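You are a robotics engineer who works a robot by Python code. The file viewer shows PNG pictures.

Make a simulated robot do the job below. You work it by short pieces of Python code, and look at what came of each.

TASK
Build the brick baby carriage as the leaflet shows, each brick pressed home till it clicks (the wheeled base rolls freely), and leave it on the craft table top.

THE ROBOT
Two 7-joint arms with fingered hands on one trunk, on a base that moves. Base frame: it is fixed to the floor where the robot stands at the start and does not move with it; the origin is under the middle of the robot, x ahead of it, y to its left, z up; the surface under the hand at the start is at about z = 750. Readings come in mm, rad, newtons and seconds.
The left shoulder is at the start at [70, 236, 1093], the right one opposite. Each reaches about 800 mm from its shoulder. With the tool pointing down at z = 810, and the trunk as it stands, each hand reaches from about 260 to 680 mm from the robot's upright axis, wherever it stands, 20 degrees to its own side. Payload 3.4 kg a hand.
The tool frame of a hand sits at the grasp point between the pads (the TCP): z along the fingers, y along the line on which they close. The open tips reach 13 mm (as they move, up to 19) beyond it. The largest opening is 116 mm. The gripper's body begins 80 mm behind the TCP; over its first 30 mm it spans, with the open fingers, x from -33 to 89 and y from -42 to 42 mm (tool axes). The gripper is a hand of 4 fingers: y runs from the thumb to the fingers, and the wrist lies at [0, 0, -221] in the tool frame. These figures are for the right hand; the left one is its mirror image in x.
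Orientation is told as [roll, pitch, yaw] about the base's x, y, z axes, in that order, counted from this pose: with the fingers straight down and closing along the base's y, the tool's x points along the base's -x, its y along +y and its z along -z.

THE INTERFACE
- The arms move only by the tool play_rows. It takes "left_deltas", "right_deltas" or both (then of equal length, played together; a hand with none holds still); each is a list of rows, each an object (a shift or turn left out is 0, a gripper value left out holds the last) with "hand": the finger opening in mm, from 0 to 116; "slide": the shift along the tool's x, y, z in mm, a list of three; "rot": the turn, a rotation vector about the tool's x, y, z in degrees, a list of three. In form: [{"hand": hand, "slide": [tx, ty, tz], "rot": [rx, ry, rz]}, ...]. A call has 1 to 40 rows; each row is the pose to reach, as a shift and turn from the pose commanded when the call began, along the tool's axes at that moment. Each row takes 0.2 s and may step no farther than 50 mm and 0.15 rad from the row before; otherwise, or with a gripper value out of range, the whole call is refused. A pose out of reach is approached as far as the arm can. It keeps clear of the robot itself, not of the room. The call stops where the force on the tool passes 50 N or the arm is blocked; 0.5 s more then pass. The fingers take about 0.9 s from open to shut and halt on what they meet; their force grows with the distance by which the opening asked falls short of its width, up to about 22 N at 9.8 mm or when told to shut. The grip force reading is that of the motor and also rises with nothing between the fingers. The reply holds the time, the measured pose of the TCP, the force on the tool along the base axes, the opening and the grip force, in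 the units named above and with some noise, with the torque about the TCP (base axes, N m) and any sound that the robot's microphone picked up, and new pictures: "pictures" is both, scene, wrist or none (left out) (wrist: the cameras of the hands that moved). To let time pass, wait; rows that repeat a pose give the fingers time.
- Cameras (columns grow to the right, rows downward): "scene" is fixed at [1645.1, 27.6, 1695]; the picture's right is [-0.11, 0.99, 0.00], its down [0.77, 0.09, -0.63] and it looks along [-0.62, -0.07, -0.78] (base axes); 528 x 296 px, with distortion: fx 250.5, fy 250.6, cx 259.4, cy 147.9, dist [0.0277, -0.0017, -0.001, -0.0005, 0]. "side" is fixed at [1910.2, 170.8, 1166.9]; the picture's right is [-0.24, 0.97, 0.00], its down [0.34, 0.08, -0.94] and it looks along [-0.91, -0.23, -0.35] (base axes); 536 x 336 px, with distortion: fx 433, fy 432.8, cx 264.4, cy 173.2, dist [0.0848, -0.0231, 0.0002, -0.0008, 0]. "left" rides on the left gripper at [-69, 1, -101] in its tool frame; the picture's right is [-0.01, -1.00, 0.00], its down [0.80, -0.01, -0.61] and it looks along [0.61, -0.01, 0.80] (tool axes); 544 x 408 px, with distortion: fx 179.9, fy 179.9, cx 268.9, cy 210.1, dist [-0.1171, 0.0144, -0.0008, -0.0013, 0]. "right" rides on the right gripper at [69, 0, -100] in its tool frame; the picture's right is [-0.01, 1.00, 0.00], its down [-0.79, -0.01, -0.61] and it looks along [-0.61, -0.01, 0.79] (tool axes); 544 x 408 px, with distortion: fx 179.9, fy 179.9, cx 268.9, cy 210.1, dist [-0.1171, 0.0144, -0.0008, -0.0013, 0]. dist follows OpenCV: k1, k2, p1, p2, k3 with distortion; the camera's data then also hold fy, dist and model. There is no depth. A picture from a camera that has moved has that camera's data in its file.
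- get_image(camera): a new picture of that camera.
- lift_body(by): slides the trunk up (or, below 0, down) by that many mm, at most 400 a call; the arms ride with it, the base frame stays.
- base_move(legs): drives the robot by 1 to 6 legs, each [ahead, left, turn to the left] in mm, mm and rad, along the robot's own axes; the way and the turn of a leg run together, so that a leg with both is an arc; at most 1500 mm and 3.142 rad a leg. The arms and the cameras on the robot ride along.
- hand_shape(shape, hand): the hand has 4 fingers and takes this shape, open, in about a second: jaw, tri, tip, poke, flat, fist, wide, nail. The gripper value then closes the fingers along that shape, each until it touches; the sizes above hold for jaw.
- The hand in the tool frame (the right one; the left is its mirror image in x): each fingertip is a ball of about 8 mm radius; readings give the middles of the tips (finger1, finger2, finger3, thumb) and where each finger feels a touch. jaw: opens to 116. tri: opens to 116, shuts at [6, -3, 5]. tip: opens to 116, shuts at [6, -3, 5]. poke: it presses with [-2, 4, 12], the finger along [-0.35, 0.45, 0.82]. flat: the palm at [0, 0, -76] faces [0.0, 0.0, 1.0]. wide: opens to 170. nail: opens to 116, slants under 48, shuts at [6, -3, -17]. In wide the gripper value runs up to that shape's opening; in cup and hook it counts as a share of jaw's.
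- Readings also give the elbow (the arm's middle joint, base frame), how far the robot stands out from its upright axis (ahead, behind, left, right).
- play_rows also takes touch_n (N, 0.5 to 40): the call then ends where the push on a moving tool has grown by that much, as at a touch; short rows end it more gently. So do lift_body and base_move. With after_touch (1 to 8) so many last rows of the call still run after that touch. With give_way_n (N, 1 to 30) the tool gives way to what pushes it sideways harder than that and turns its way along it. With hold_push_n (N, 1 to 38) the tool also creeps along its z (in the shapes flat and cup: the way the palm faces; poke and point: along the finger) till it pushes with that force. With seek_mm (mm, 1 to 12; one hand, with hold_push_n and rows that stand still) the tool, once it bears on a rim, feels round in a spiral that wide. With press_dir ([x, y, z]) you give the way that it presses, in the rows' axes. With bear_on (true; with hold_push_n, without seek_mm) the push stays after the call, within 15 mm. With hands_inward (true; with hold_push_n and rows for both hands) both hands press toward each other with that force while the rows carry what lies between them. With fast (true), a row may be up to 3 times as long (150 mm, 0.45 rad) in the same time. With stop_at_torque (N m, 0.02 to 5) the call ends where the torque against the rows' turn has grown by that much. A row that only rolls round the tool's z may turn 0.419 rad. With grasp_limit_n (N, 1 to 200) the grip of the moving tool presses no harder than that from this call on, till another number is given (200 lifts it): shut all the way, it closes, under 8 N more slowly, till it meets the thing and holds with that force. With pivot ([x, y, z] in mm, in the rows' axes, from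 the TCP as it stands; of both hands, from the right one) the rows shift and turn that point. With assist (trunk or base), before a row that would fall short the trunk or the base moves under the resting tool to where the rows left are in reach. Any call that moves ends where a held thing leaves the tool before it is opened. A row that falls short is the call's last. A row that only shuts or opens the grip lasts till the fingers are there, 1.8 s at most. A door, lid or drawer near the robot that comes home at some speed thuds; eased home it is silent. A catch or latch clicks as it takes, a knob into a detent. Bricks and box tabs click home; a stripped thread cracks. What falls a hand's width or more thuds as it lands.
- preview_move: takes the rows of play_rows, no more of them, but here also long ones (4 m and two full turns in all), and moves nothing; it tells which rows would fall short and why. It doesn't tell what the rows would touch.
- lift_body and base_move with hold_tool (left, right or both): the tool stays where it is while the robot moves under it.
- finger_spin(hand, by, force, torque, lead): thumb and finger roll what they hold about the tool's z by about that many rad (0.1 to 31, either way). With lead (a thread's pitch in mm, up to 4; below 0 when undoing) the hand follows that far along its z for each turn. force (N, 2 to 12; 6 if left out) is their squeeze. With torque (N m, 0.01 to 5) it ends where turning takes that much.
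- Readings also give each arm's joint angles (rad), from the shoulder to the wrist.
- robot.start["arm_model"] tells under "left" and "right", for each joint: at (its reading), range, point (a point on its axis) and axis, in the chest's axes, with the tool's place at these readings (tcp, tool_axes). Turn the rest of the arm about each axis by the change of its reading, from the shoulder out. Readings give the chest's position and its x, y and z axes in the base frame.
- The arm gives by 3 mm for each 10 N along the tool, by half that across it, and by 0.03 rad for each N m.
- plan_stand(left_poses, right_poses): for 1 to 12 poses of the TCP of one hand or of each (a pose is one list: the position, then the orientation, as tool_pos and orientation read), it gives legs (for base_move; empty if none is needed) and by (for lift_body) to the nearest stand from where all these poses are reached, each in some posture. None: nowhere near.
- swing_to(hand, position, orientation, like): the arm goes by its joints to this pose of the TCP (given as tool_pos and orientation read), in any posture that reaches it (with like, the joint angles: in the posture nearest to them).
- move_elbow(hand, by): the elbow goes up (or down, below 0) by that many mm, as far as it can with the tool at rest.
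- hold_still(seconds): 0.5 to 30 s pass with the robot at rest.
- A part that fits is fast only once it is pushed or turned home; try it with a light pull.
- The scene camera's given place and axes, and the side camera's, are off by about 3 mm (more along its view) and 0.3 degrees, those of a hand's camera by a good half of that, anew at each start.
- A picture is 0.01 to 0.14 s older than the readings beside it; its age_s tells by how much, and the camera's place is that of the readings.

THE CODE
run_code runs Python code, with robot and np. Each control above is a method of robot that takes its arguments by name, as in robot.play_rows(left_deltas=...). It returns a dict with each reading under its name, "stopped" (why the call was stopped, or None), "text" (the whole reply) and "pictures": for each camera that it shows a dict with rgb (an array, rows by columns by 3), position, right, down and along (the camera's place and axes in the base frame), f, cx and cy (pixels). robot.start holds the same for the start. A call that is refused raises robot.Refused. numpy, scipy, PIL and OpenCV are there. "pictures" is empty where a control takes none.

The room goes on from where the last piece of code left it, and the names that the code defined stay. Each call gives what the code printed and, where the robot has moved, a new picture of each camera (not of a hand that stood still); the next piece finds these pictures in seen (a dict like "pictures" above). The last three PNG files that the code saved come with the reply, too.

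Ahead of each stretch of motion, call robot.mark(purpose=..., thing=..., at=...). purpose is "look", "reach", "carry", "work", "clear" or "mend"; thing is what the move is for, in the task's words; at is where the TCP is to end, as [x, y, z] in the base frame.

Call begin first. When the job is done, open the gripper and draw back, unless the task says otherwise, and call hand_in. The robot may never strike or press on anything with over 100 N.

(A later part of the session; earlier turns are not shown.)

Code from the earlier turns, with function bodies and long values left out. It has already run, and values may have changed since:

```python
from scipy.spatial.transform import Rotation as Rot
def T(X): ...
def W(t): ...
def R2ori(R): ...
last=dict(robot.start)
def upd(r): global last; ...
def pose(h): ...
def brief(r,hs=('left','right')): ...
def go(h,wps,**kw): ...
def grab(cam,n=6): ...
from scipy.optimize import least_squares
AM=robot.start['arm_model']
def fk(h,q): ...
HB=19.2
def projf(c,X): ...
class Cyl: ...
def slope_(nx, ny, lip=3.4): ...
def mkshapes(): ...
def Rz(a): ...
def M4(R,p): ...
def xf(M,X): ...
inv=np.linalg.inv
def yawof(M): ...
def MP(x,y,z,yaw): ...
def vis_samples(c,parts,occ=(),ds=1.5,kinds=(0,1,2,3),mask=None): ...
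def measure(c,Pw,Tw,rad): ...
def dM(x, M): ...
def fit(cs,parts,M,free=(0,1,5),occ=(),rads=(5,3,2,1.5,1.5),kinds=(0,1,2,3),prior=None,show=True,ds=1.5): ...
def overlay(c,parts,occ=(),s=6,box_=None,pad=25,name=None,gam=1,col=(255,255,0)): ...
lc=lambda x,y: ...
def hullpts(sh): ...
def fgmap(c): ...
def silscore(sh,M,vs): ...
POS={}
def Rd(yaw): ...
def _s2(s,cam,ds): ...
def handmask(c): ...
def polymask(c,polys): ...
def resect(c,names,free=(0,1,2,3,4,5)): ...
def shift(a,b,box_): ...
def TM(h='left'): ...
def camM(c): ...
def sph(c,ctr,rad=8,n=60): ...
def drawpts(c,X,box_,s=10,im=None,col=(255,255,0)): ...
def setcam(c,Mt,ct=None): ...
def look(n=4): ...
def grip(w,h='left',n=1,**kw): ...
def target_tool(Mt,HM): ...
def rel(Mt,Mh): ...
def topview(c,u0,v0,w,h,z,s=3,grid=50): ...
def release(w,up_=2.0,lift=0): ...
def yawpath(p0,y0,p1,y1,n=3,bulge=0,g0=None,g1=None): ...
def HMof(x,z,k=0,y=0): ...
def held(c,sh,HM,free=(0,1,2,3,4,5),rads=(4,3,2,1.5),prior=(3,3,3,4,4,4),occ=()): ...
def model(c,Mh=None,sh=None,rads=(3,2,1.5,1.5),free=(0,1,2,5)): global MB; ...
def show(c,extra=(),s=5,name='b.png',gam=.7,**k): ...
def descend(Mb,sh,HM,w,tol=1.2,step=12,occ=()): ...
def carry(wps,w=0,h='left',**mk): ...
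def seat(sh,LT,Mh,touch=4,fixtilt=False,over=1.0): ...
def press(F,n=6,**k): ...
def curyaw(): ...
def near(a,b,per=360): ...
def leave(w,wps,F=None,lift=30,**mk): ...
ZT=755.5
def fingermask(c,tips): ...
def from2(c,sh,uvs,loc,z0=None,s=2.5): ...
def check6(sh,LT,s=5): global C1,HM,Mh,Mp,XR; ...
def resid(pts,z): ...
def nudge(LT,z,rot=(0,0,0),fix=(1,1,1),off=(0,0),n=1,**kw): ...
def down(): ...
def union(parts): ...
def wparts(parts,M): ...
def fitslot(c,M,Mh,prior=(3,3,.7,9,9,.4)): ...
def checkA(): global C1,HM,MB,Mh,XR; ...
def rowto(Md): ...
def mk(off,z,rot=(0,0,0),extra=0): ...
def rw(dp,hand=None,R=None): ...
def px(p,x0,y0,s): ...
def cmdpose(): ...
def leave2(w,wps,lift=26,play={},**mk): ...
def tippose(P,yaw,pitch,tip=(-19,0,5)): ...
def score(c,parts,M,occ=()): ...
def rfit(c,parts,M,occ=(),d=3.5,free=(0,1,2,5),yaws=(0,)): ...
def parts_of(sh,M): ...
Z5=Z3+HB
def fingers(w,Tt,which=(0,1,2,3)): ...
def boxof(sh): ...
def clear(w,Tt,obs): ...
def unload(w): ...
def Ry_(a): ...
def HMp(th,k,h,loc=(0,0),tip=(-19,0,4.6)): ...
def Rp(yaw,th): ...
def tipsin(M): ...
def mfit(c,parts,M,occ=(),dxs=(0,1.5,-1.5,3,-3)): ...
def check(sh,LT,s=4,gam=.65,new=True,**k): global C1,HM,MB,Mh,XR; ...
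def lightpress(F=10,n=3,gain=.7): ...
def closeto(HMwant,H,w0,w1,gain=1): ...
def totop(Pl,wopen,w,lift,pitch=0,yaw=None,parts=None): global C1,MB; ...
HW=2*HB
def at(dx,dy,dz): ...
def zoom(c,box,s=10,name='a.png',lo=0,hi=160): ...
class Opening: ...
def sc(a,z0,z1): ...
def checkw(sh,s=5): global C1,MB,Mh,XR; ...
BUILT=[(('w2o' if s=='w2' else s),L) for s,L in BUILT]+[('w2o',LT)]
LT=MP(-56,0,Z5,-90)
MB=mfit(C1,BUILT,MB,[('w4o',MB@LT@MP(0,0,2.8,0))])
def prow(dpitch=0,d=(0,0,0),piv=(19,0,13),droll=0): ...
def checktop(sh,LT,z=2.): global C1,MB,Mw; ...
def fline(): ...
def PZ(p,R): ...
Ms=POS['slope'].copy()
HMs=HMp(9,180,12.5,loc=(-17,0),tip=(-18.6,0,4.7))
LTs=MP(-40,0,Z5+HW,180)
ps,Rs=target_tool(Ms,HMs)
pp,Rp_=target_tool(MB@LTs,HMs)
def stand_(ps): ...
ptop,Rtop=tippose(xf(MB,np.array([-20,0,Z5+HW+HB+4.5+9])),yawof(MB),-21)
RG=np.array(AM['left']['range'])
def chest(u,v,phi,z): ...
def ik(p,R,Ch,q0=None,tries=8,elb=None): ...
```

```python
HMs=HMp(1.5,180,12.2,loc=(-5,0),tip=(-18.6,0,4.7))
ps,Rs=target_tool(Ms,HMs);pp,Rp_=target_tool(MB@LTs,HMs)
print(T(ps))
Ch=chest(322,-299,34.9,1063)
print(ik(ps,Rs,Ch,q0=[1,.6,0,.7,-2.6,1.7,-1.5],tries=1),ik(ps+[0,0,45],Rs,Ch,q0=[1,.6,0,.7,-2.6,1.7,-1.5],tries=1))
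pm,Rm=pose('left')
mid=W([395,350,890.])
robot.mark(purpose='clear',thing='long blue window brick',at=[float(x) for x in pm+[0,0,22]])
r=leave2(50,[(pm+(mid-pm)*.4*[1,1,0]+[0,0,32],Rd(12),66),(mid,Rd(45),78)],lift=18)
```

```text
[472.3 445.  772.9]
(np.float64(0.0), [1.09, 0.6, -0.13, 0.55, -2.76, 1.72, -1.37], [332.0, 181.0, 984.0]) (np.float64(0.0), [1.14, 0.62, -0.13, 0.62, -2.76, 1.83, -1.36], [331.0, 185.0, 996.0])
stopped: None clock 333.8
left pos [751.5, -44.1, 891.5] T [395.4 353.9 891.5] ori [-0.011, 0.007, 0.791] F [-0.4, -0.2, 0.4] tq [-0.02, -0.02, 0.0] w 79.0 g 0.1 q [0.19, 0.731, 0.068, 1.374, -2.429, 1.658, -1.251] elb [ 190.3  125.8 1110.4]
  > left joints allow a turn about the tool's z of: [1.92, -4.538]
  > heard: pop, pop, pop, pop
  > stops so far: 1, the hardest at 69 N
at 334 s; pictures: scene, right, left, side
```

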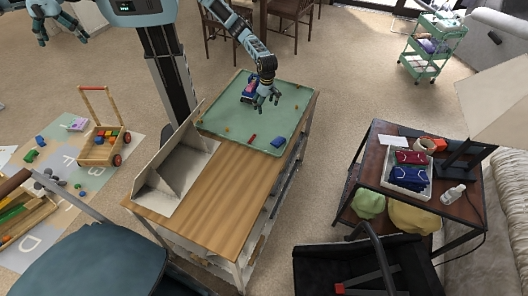

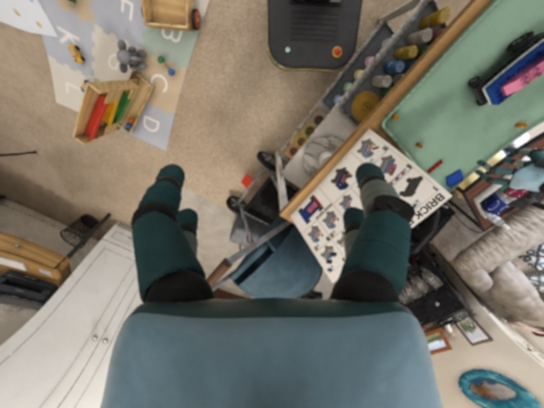

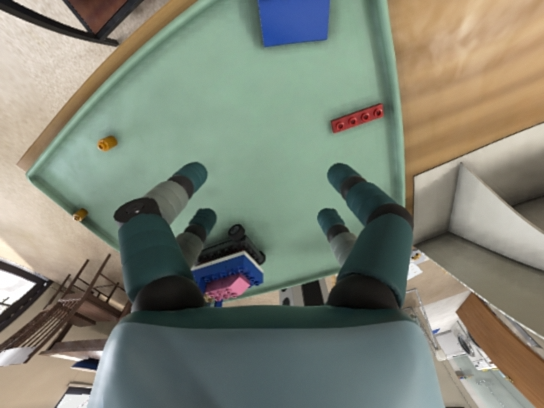

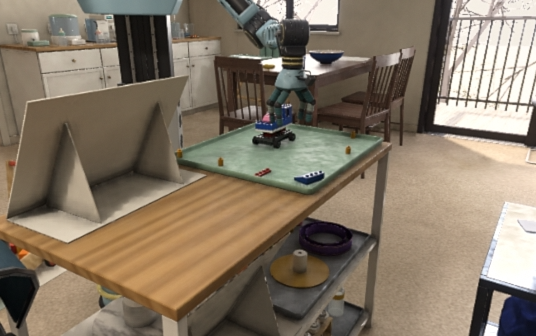

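```python
d=grab('side',8);s=grab('scene',8);rc=grab('right',6);c=look()
a=overlay(d,wparts(BUILT,MB),s=12,gam=.7,pad=14)
uv=projf(d,xf(MB,np.array([[0,0,30.]])))[0];bx=(int(uv[0]-40),int(uv[1]-40),int(uv[0]+40),int(uv[1]+36))
zoom(d,bx,s=13,name='a.png',hi=220)
uv=projf(s,xf(MB,np.array([[0,0,30.]])))[0];bx=(int(uv[0]-25),int(uv[1]-25),int(uv[0]+25),int(uv[1]+25))
zoom(s,bx,s=18,name='b.png',hi=220)
zoom(c,(170,210,290,320),s=9,name='c.png',hi=220)
```

```text
at 334 s; pictures: a.png, b.png, c.png
```

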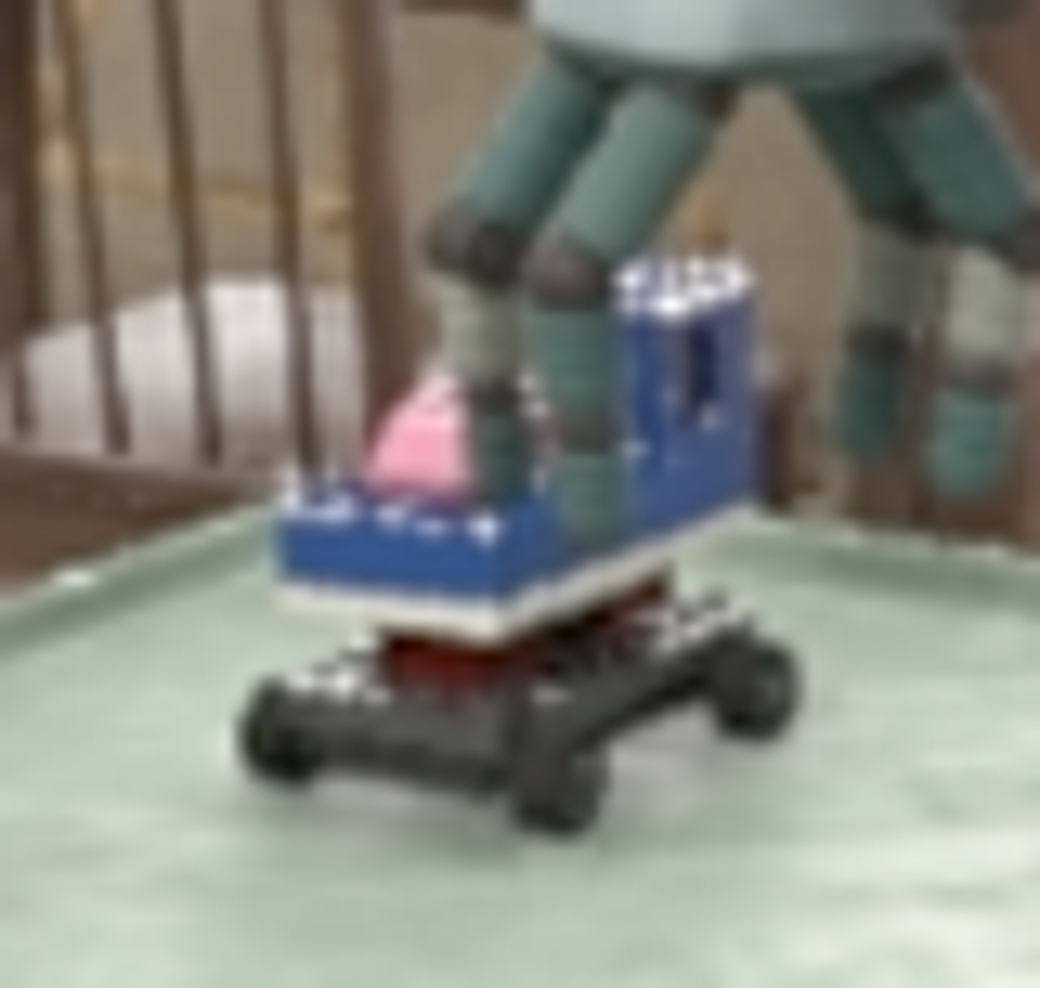

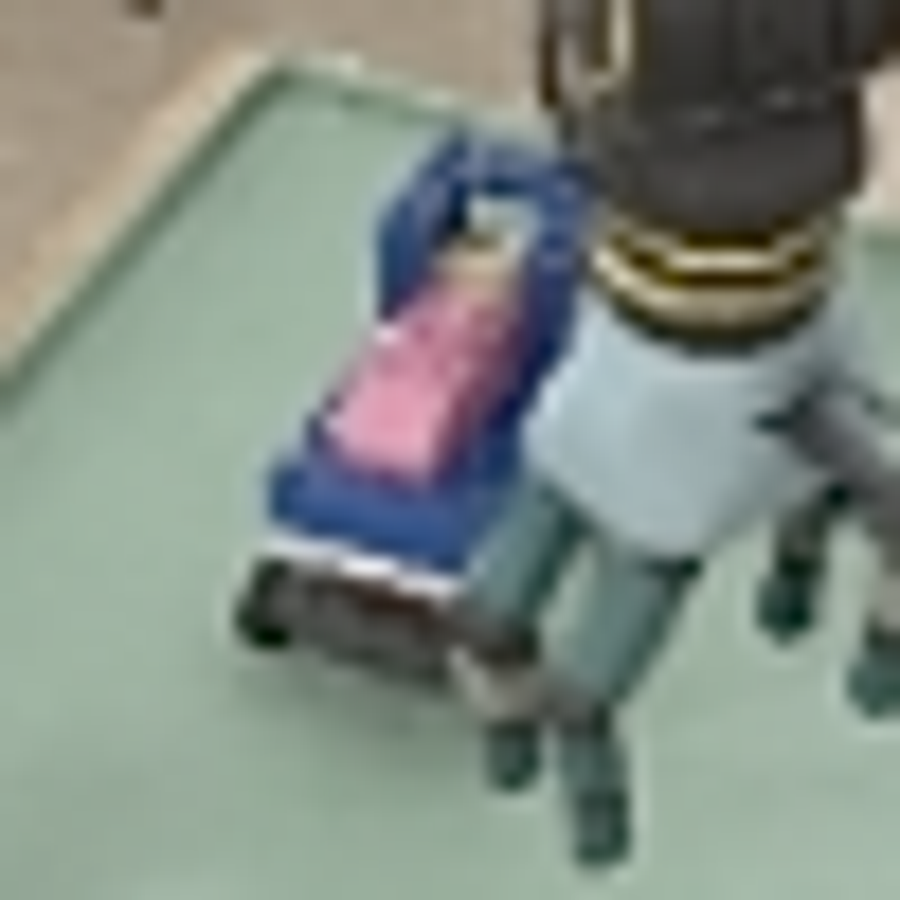

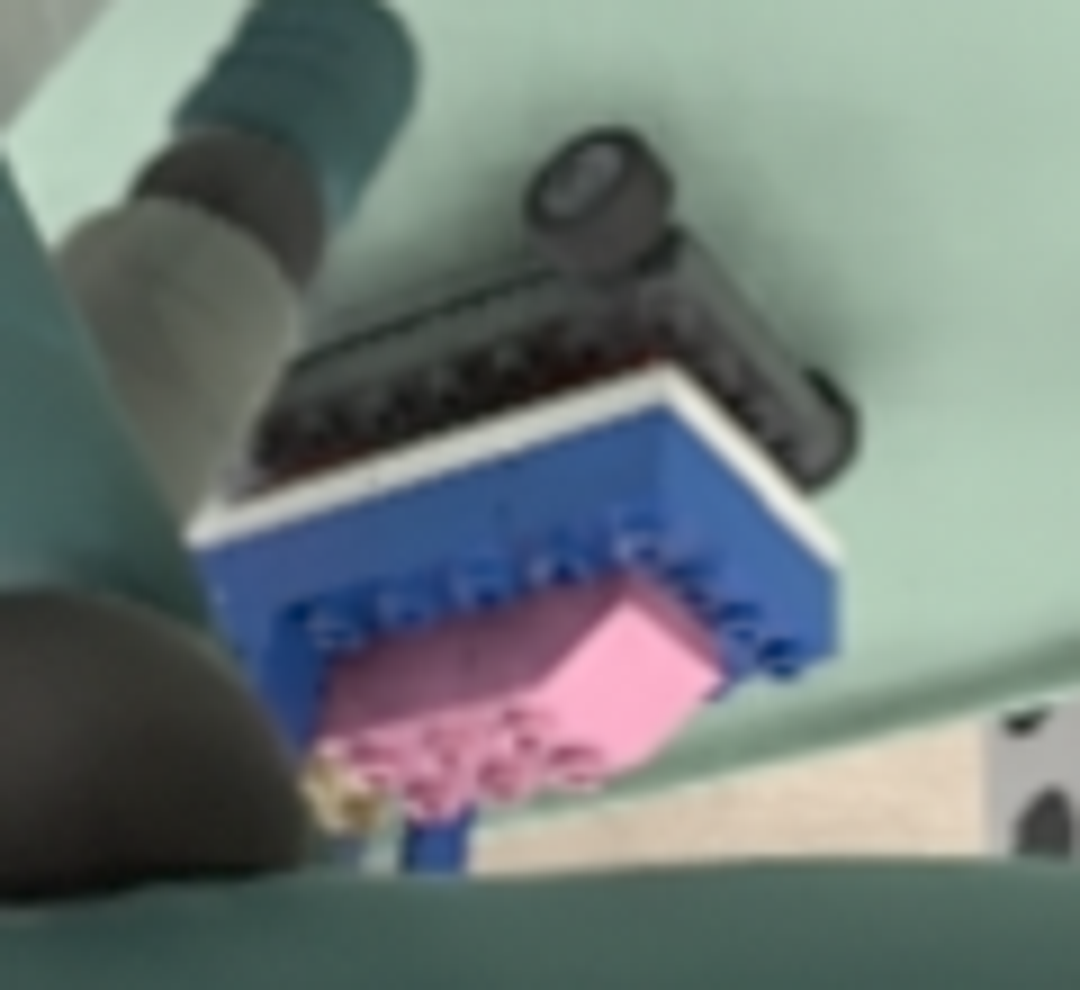

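```python
yw=yawof(MB)
pt,Rt=tippose(xf(MB,np.array([-32,0,Z5+HW+4.5+9+14])),yw,5,tip=(-19,0,5))
robot.mark(purpose='mend',thing='small blue window bricks',at=[float(x) for x in pt-[0,0,14]])
pm,Rm=pose('left')
r=go('left',[(pm+(pt-pm)*[.6,.6,0]+[0,0,28],Rp(8,3),78),(pt+[0,0,4],Rt,78),(pt,Rt,78)])
C1=look()
CORE=BUILT[:-3]
MB=rfit(C1,CORE,MB,occ=wparts(BUILT[-3:],MB))
Ws=[]
for k in (-3,-2,-1):
    sh,L=BUILT[k];oc=wparts([b for j,b in enumerate(BUILT) if j!=len(BUILT)+k],MB)
    Mw=fit(C1,sh,MB@L,free=(0,1,2,3,4,5),rads=(4,3,2,1.5,1.2),prior=(.6,.6,2,5,5,1),occ=oc);rel(MB@L,Mw);Ws.append((sh,Mw))
a=overlay(C1,wparts(BUILT,MB),s=6,name='b.png',gam=.6)
zoom(C1,(195,100,345,230),s=8,name='a.png',hi=200)
```

```text
stopped: None clock 336.3
left pos [501.1, -119.3, 902.9] T [181.2 203.9 902.9] ori [-0.001, 0.085, -0.31] F [-0.7, -0.6, -0.9] tq [0.0, 0.02, 0.01] w 79.8 g 0.0 q [-0.956, 0.531, 0.77, 2.159, -2.313, 1.585, -2.391] elb [  12.1  -36.6 1152.4]
  > left joints allow a turn about the tool's z of: [0.698, -5.934]
  > stops so far: 1, the hardest at 69 N
fit d [0.04, -0.06, 1.1, 0.0, 0.0, -0.02] pos [550.77, -137.4, 788.77] yaw -18.06 tilt [0.0, 0.0] n 511 inl 0.52 sd [0.03, 0.04, 0.16, 0.06]
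score 0.48
fit d [0.29, 0.51, 0.08, 2.13, -1.1, -0.17] pos [528.08, -104.15, 833.64] yaw -18.24 tilt [-1.1, -2.12] n 129 inl 0.73 sd [0.23, 0.2, 0.59, 0.39, 0.43, 0.3]
REL pos [0.12, 0.58, 0.08] rot [2.36, -0.39, -0.17]
fit d [-0.18, 0.36, -2.08, 1.43, -0.45, -0.29] pos [512.73, -149.94, 831.48] yaw -18.35 tilt [-0.45, -1.43] n 120 inl 0.68 sd [0.27, 0.19, 0.63, 0.34, 0.53, 0.3]
REL pos [-0.28, 0.28, -2.08] rot [1.5, 0.01, -0.29]
fit d [0.17, 0.35, -1.6, 1.35, -0.82, 0.57] pos [497.7, -119.69, 831.97] yaw -107.49 tilt [-0.82, -1.35] n 117 inl 0.85 sd [0.27, 0.24, 0.33, 0.41, 0.45, 0.31]
REL pos [-0.39, 0.05, -1.6] rot [0.36, 1.53, 0.57]
at 336 s; pictures: scene, left, side, b.png, a.png
```

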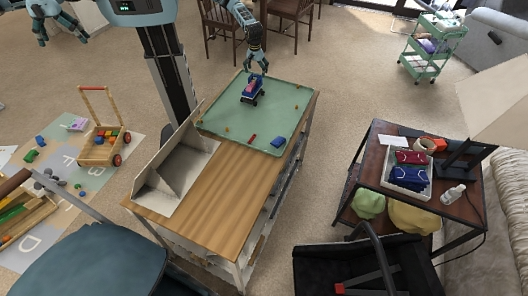

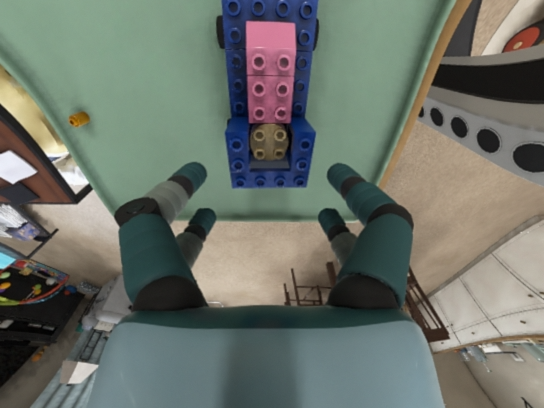

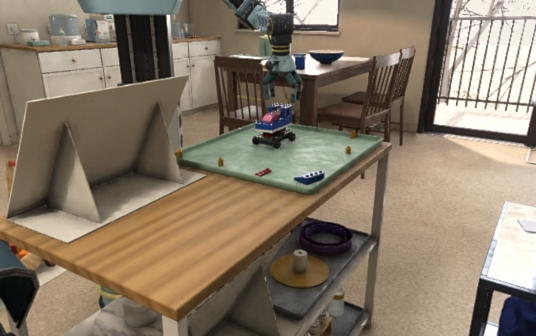

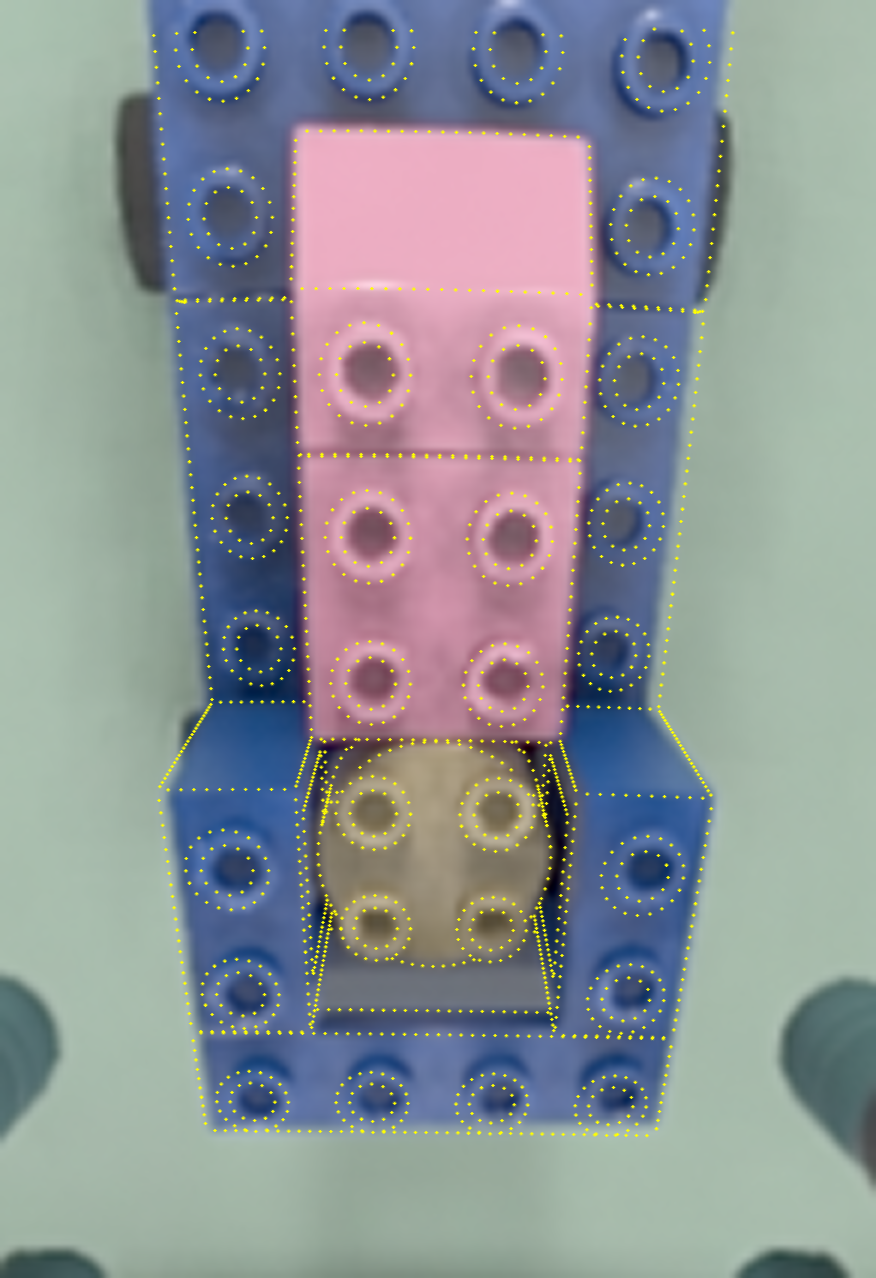

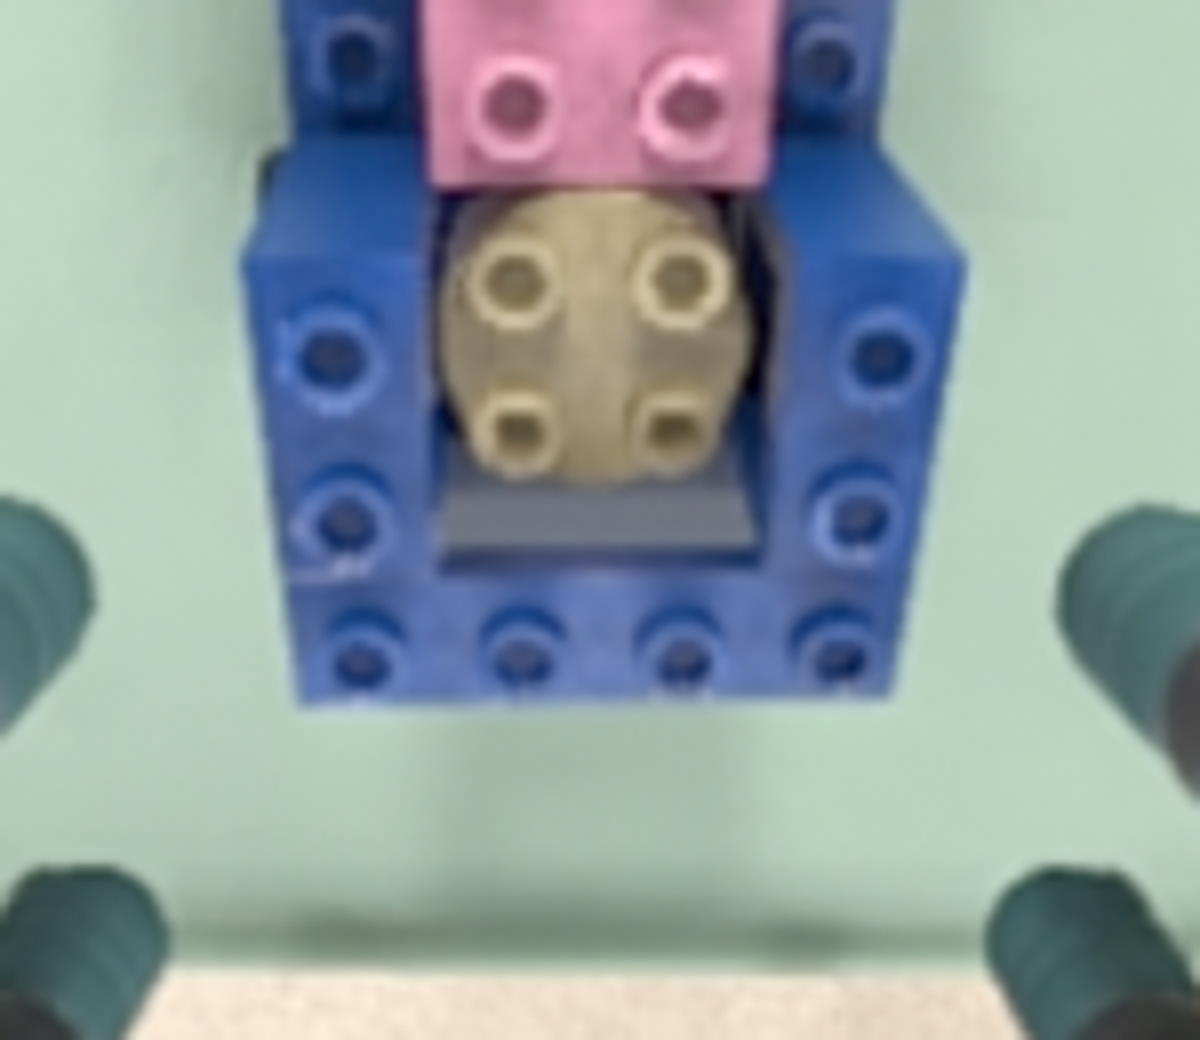

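```python
UP=BUILT[3:]
MU=fit(C1,UP,MB,free=(0,1,2,3,4,5),rads=(3,2,1.5,1.5));print('score',score(C1,UP,MU))
print('tilt in carriage axes',np.round(np.degrees(Rot.from_matrix(MP(0,0,0,yawof(MU))[:3,:3].T@MU[:3,:3]).as_rotvec()),2))
for k in range(5,len(BUILT)):
    sh,L=BUILT[k];oc=wparts([b for j,b in enumerate(BUILT) if j!=k],MU)
    try:
        Mw=fit(C1,sh,MU@L,free=(0,1,2,3,4,5),rads=(2,1.5,1.2),prior=(.6,.6,2,5,5,1),occ=oc,show=False);print(sh,np.round(L[:3,3]),end=' ');rel(MU@L,Mw)
    except Exception as e: print(sh,e)
a=overlay(C1,wparts(UP,MU),s=6,name='b.png',gam=.6)
d=grab('side',10)
uv=projf(d,xf(MB,np.array([[0,0,30.]])))[0];bx=(int(uv[0]-32),int(uv[1]-32),int(uv[0]+32),int(uv[1]+30))
zoom(d,bx,s=16,name='a.png',hi=220)
rc=grab('right',8);uv=projf(rc,xf(MB,np.array([[0,0,30.]])))[0];print(uv);bx=(int(uv[0]-55),int(uv[1]-50),min(544,int(uv[0]+55)),int(uv[1]+50))
zoom(rc,bx,s=10,name='c.png',hi=200)
```

```text
fit d [1.7, 2.97, -0.89, 2.82, -1.68, -0.47] pos [552.47, -134.43, 787.88] yaw -18.55 tilt [-1.69, -2.81] n 1054 inl 0.78 sd [0.1, 0.09, 0.07, 0.09, 0.1, 0.04]
score 0.659919347664731
tilt in carriage axes [ 3.2 -0.7  0. ]
b42 [ -0. -16.  26.] REL pos [0.01, -0.09, -0.01] rot [-0.17, -0.07, 0.02]
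b42 [ 0. 16. 26.] REL pos [0.01, 0.05, -0.29] rot [-0.1, 0.43, 0.06]
b42 [48.  0. 26.] REL pos [0.09, 0.03, 0.0] rot [0.43, -0.35, -0.01]
b42 need at least one array to concatenate
s22 [32.  0. 45.] REL pos [0.11, 0.01, 0.49] rot [-0.05, -0.15, -0.0]
b22 [ 0.  0. 45.] REL pos [0.07, 0.04, 0.81] rot [-0.03, 0.78, 0.12]
r2 [-32.   0.  45.] REL pos [-0.11, 0.18, 0.13] rot [0.02, -0.0, -0.03]
w2o [-32.  24.  45.] REL pos [-0.1, 0.07, -0.32] rot [-0.11, -0.03, -0.57]
w2o [-32. -24.  45.] REL pos [-0.28, 0.12, -1.05] rot [0.62, 0.03, 0.03]
w4o [-56.   0.  45.] REL pos [-0.02, 0.03, 0.0] rot [-0.06, -0.02, 0.08]
[521.7  71.2]
at 336 s; pictures: b.png, a.png, c.png
```

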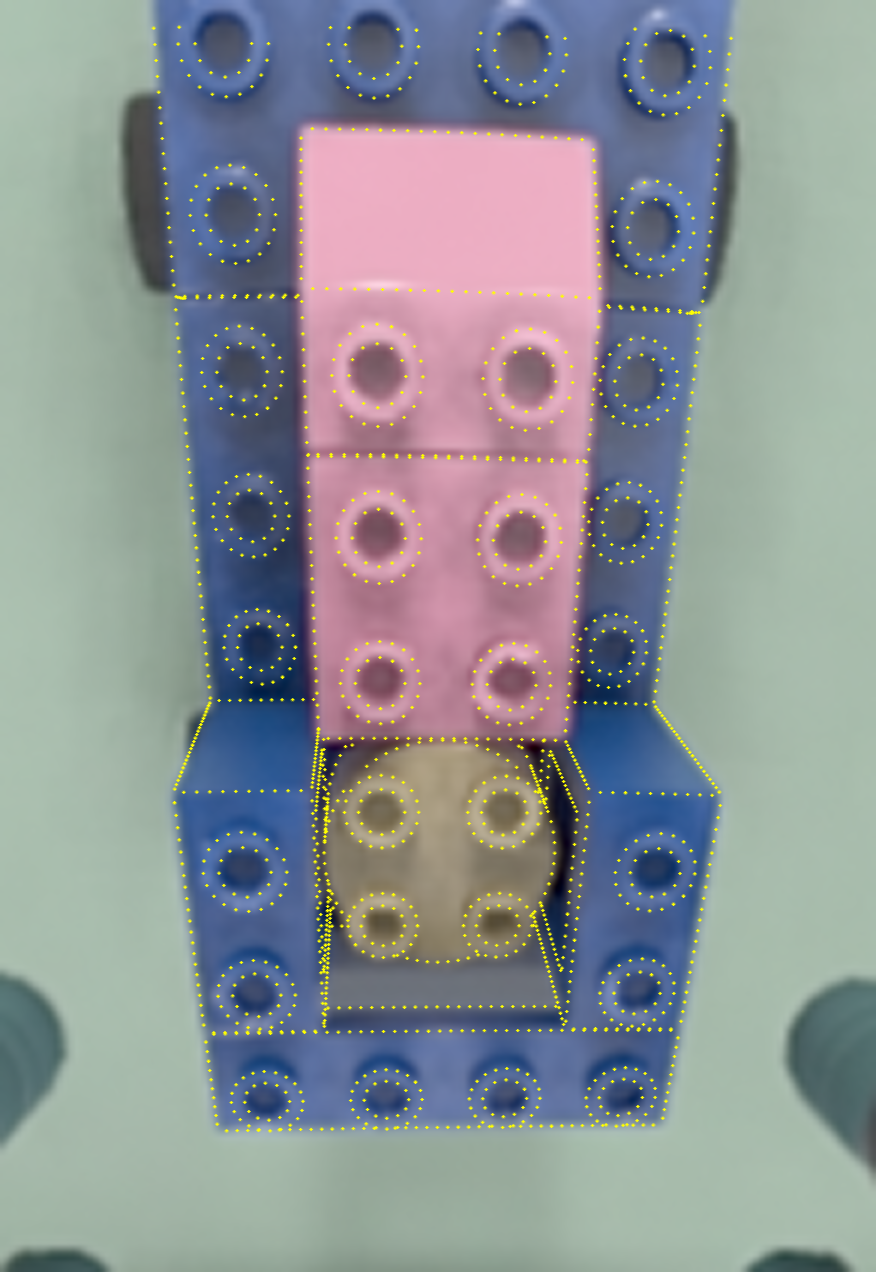

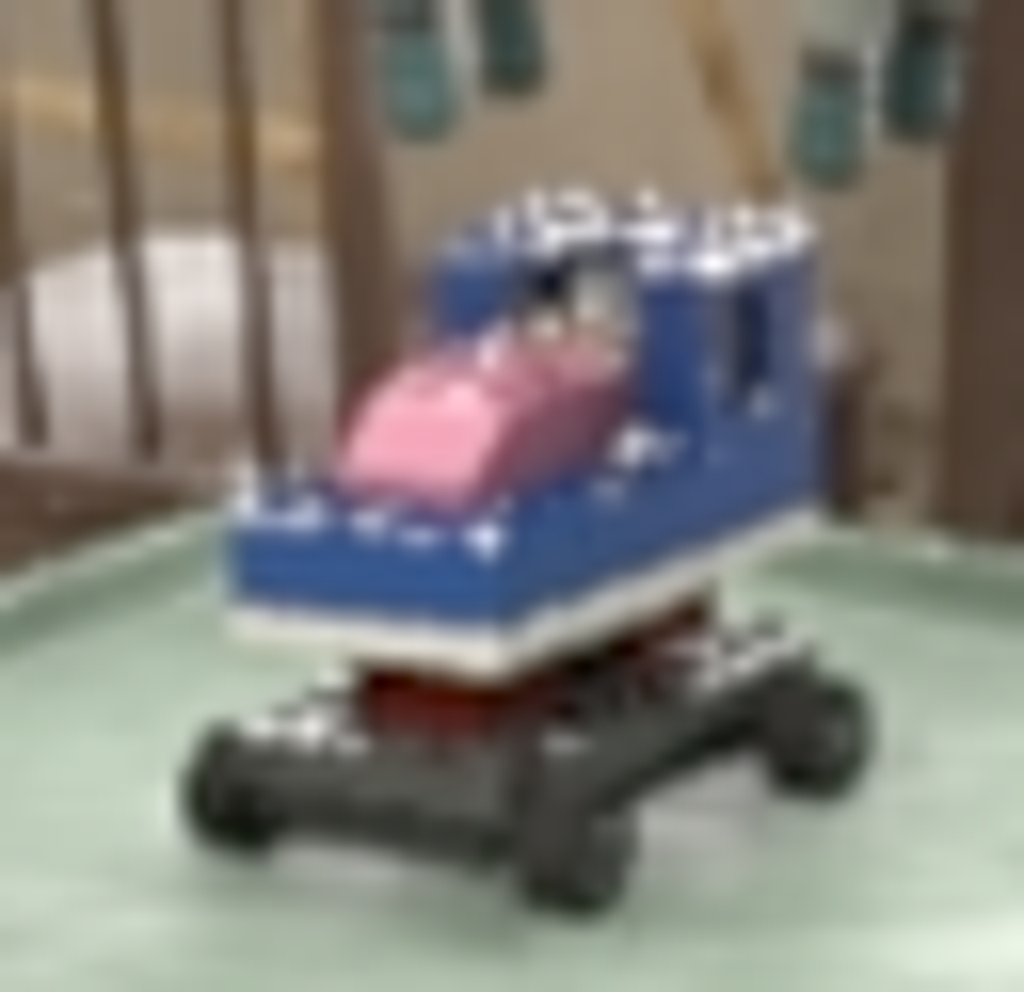

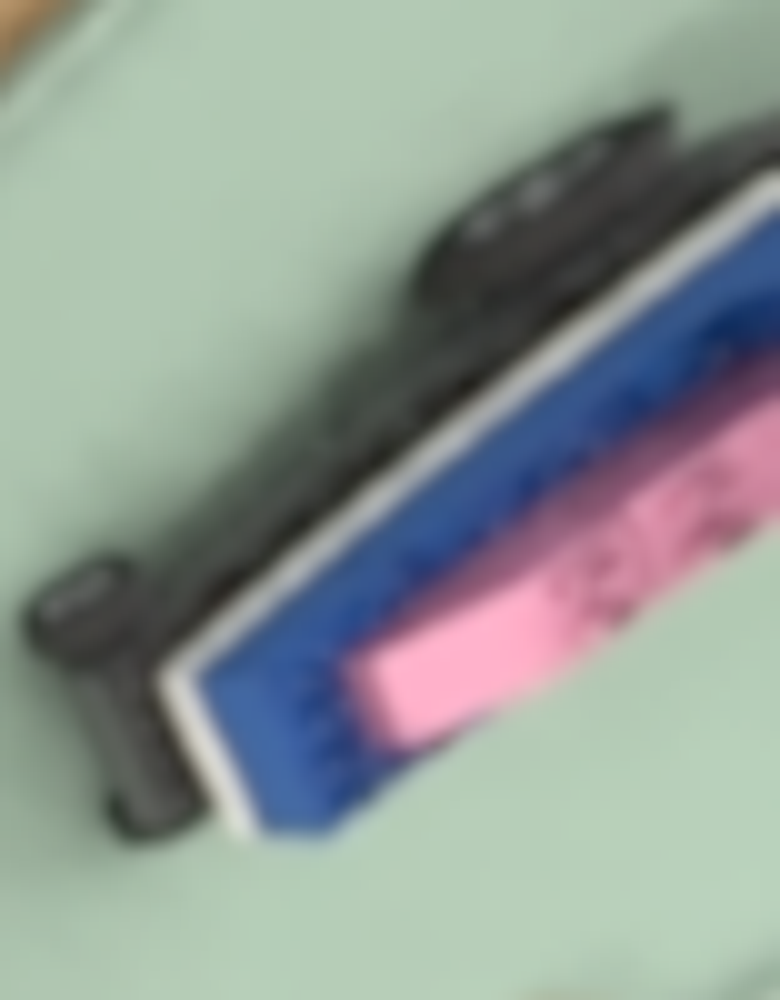

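```python
yw=yawof(MU)
pt,Rt=tippose(xf(MU,np.array([1.,1.0,Z5+HB+4.5+9+3])),yw+.4,0,tip=(19,0,4.5))
robot.mark(purpose='mend',thing='carriage body on the red bricks',at=[float(x) for x in pt-[0,0,5]])
pm,Rm=pose('left')
r=go('left',[(pm+(pt-pm)*[.85,.85,0]+[0,0,-3],Rt,0),(pt+[0,0,14],Rt,0),(pt,Rt,0)],step=20)
print(r['left_fingertips'])
C1=look();MU=fit(C1,UP,MU,free=(0,1,2,3,4,5),rads=(4,3,2,1.5,1.5),prior=(9,9,3,1,1,3))
print(tipsin(MU));a=overlay(C1,wparts(UP,MU),s=6,name='b.png',gam=.6)
```

```text
stopped: None clock 338.1
left pos [567.9, -142.8, 873.5] T [252.  202.6 873.5] ori [0.004, 0.004, -0.308] F [0.7, 0.2, 0.1] tq [0.03, 0.03, 0.02] w 16.3 g 0.1 q [-0.796, 0.579, 0.548, 2.114, -2.374, 1.522, -2.257] elb [  34.5  -11.3 1128.3]
  > left joints allow a turn about the tool's z of: [0.873, -5.76]
  > stops so far: 1, the hardest at 69 N
[[-18.6, 17.7, 4.3], [19.6, 17.8, 5.2], [19.3, -17.5, 4.9], [-18.4, -13.8, 4.6]]
fit d [-0.93, 0.61, 0.63, -0.13, 1.03, 0.19] pos [551.54, -133.82, 788.51] yaw -18.36 tilt [-0.65, -2.68] n 791 inl 0.74 sd [0.09, 0.15, 0.07, 0.15, 0.09, 0.06]
[[ 36.4  18.4  80. ]
 [ -1.8  18.   79.2]
 [ -1.1 -17.2  81. ]
 [ 36.6 -13.   81.1]]
at 338 s; pictures: scene, left, side, b.png
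```

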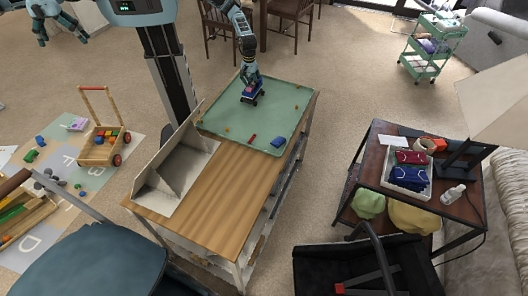

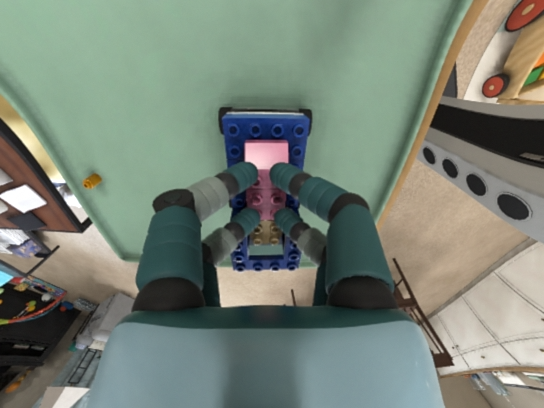

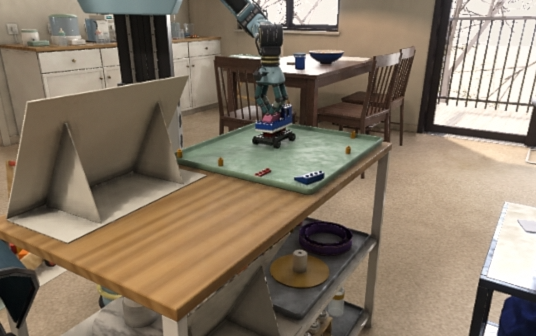

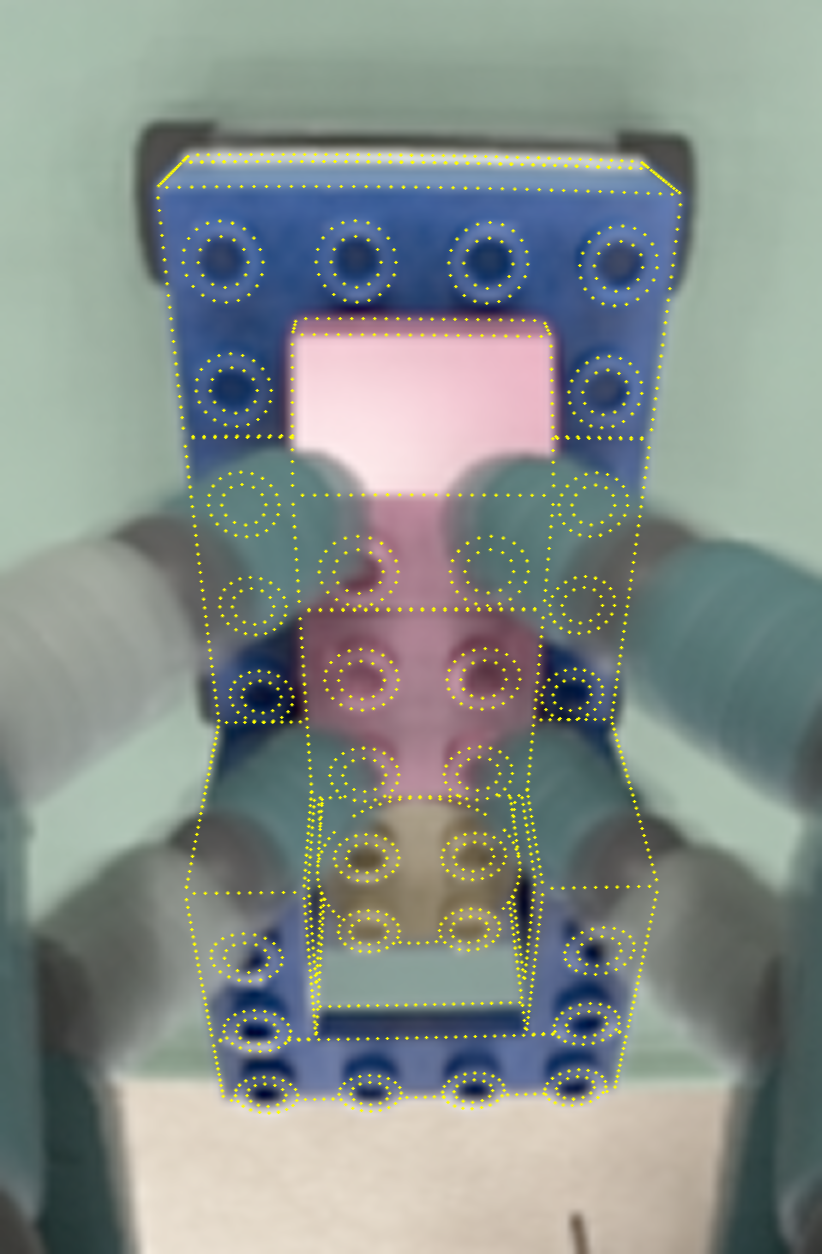

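```python
MB=M4(Rz(np.radians(yawof(MU))),MU[:3,3])
row=prow(0,(2,.5,0));row['hand']=0.
r=upd(robot.play_rows(left_deltas=[row,row]));brief(r,('left',));print(r['left_fingertips'])
C1=look();MU=fit(C1,UP,MU,free=(0,1,2,3,4,5),rads=(4,3,2,1.5,1.5),prior=(9,9,3,1,1,3))
tp=tipsin(MU);print(tp)
if abs(tp[1,1]-tp[2,1])<20:
    d=[(0.5-tp[1:3,0].mean())*.7,(1-tp[1:3,1].mean())*.7,0]
    r=upd(robot.play_rows(left_deltas=[prow(0,d)]*3,hold_push_n=10,press_dir=down()));brief(r,('left',));print(r['left_fingertips'])
    C1=look();MU=fit(C1,UP,MU,free=(0,1,2,3,4,5),rads=(4,3,2,1.5,1.5),prior=(9,9,3,1,1,3));print(tipsin(MU));fline()
a=overlay(C1,wparts(UP,MU),s=6,name='b.png',gam=.6)
```

```text
stopped: None clock 339.4
left pos [569.0, -144.4, 874.1] T [253.6 201.4 874.1] ori [0.007, 0.005, -0.307] F [0.6, -0.2, 0.0] tq [0.0, 0.0, -0.02] w 0.0 g 21.6 q [-0.791, 0.583, 0.545, 2.114, -2.374, 1.522, -2.255] elb [  33.   -11.4 1127.6]
  > left joints allow a turn about the tool's z of: [1.047, -5.76]
  > stops so far: 1, the hardest at 69 N
[[-18.5, 5.9, 3.9], [18.8, 5.2, 3.6], [19.1, -5.3, 3.8], [-17.8, -3.0, 3.6]]
fit d [-0.4, -0.94, 0.37, 0.33, -0.26, 0.09] pos [551.14, -134.75, 788.87] yaw -18.27 tilt [-0.91, -3.01] n 526 inl 0.82 sd [0.1, 0.19, 0.09, 0.18, 0.1, 0.08]
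[[38.3  7.  81.1]
 [ 1.   5.9 81.6]
 [ 0.8 -4.6 81.9]
 [37.7 -1.8 81.8]]
stopped: None clock 340.5
left pos [570.3, -142.9, 870.3] T [254.3 203.2 870.3] ori [0.008, 0.006, -0.31] F [0.0, -0.3, 13.0] tq [0.07, 0.16, 0.04] w 0.0 g 21.9 q [-0.78, 0.59, 0.529, 2.093, -2.379, 1.51, -2.257] elb [  34.6   -5.7 1130.1]
  > left_mean force: [0.46, 0.54, 7.36]
  > right_mean force: [0.02, -0.06, -0.21]
  > left joints allow a turn about the tool's z of: [1.047, -5.76]
  > stops so far: 1, the hardest at 69 N
[[-18.5, 5.9, 3.9], [18.9, 4.0, 2.7], [19.1, -5.3, 3.8], [-17.8, -3.0, 3.6]]
fit d [0.97, 0.41, 0.25, -0.07, -0.04, -0.08] pos [552.12, -134.34, 789.13] yaw -18.35 tilt [-0.96, -2.93] n 530 inl 0.82 sd [0.1, 0.19, 0.08, 0.18, 0.1, 0.08]
[[38.3  7.9 76.9]
 [ 1.   5.7 78.4]
 [ 0.9 -3.7 77.8]
 [37.7 -1.  77.6]]
F carriage [ 0.1 -0.3 13. ] line at TCP height x 7.3 y -1.5
at 341 s; pictures: scene, left, side, b.png
```

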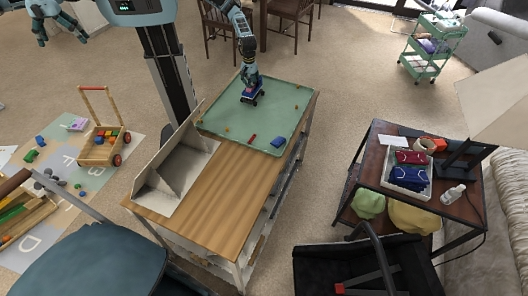

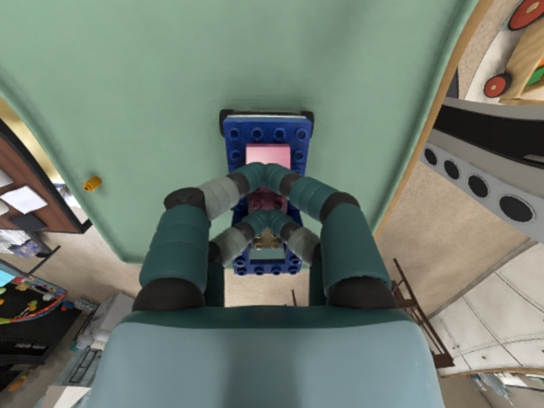

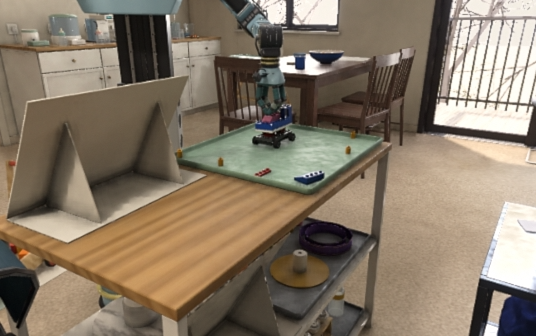

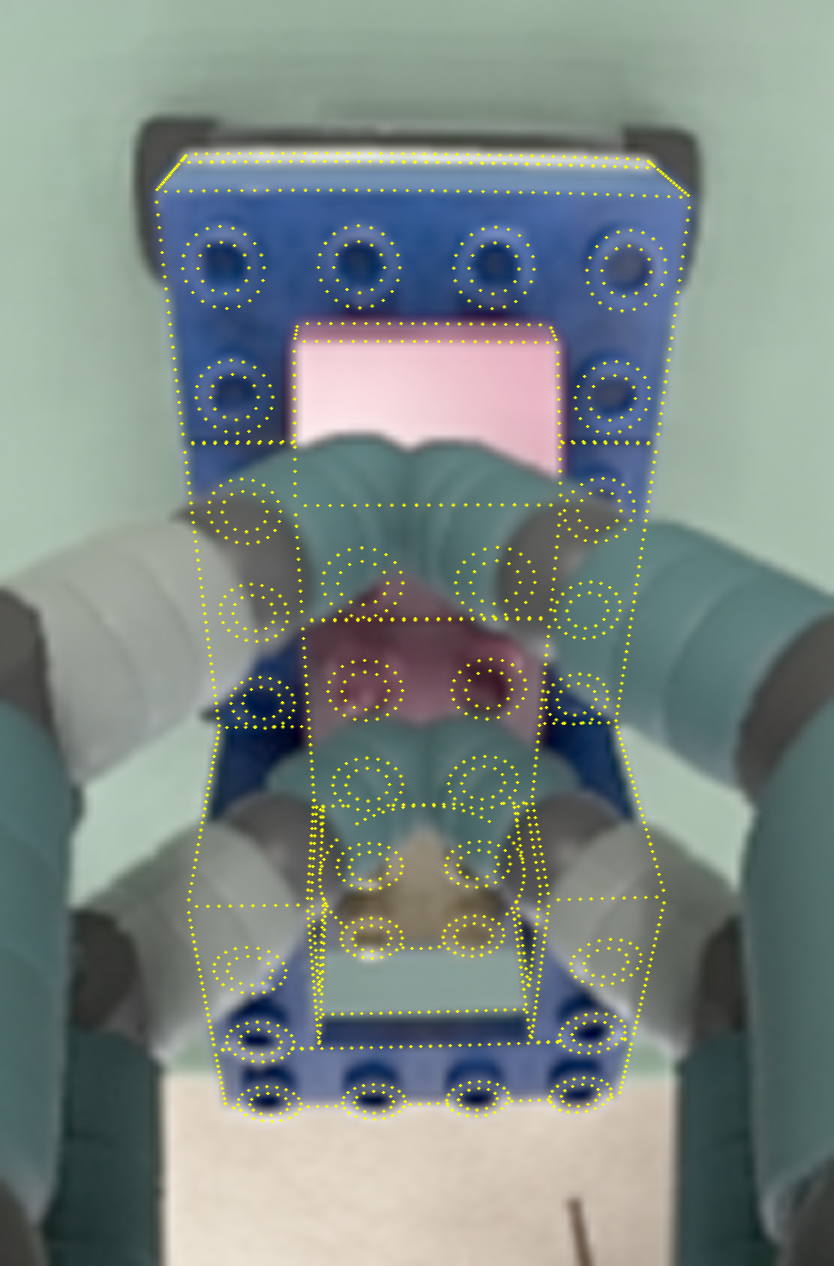

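```python
MB=M4(Rz(np.radians(yawof(MU))),MU[:3,3])
rows=[prow(0,(0,y,0)) for y in (.3,1,1.7,2.4,3,3.3,3.3)]
r=upd(robot.play_rows(left_deltas=rows,hold_push_n=33,press_dir=down()));brief(r,('left',));print(r['left_fingertips'])
def body():
    global C1,MU,MB
    C1=look();MU=fit(C1,BUILT[3:],MU,free=(0,1,2,3,4,5),rads=(4,3,2,1.5,1.5),prior=(9,9,3,3,3,3));MB=M4(Rz(np.radians(yawof(MU))),MU[:3,3])
    print('tilt in carriage axes',np.round(np.degrees(Rot.from_matrix(MB[:3,:3].T@MU[:3,:3]).as_rotvec()),2));print(tipsin(MU))
    overlay(C1,wparts(BUILT[3:],MU),s=6,name='b.png',gam=.6)
body();fline()
```

```text
stopped: None clock 342.5
left pos [571.9, -141.4, 868.4] T [255.4 205.2 868.4] ori [0.015, 0.015, -0.312] F [-0.3, 0.1, 31.4] tq [0.16, 0.44, 0.02] w 0.0 g 22.3 q [-0.768, 0.604, 0.517, 2.073, -2.382, 1.506, -2.253] elb [  34.7   -2.  1129.5]
  > left joints allow a turn about the tool's z of: [1.047, -5.76]
  > heard: click, click, click, click
  > stops so far: 1, the hardest at 69 N
[[-18.5, 5.9, 3.9], [19.3, 5.3, 2.6], [18.9, -5.0, 3.2], [-17.8, -3.0, 3.6]]
fit d [0.8, -0.67, -1.24, -2.43, 0.78, -0.26] pos [552.92, -135.01, 787.89] yaw -18.62 tilt [-0.19, -0.5] n 525 inl 0.85 sd [0.1, 0.2, 0.08, 0.19, 0.1, 0.08]
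tilt in carriage axes [ 0.5 -0.   0. ]
[[38.4  6.9 76.4]
 [ 0.7  5.8 78.2]
 [ 1.2 -4.5 77.6]
 [37.8 -2.  76.6]]
F carriage [-0.3 -0.  31.4] line at TCP height x 5.1 y 0.4
at 343 s; pictures: scene, side, b.png
```

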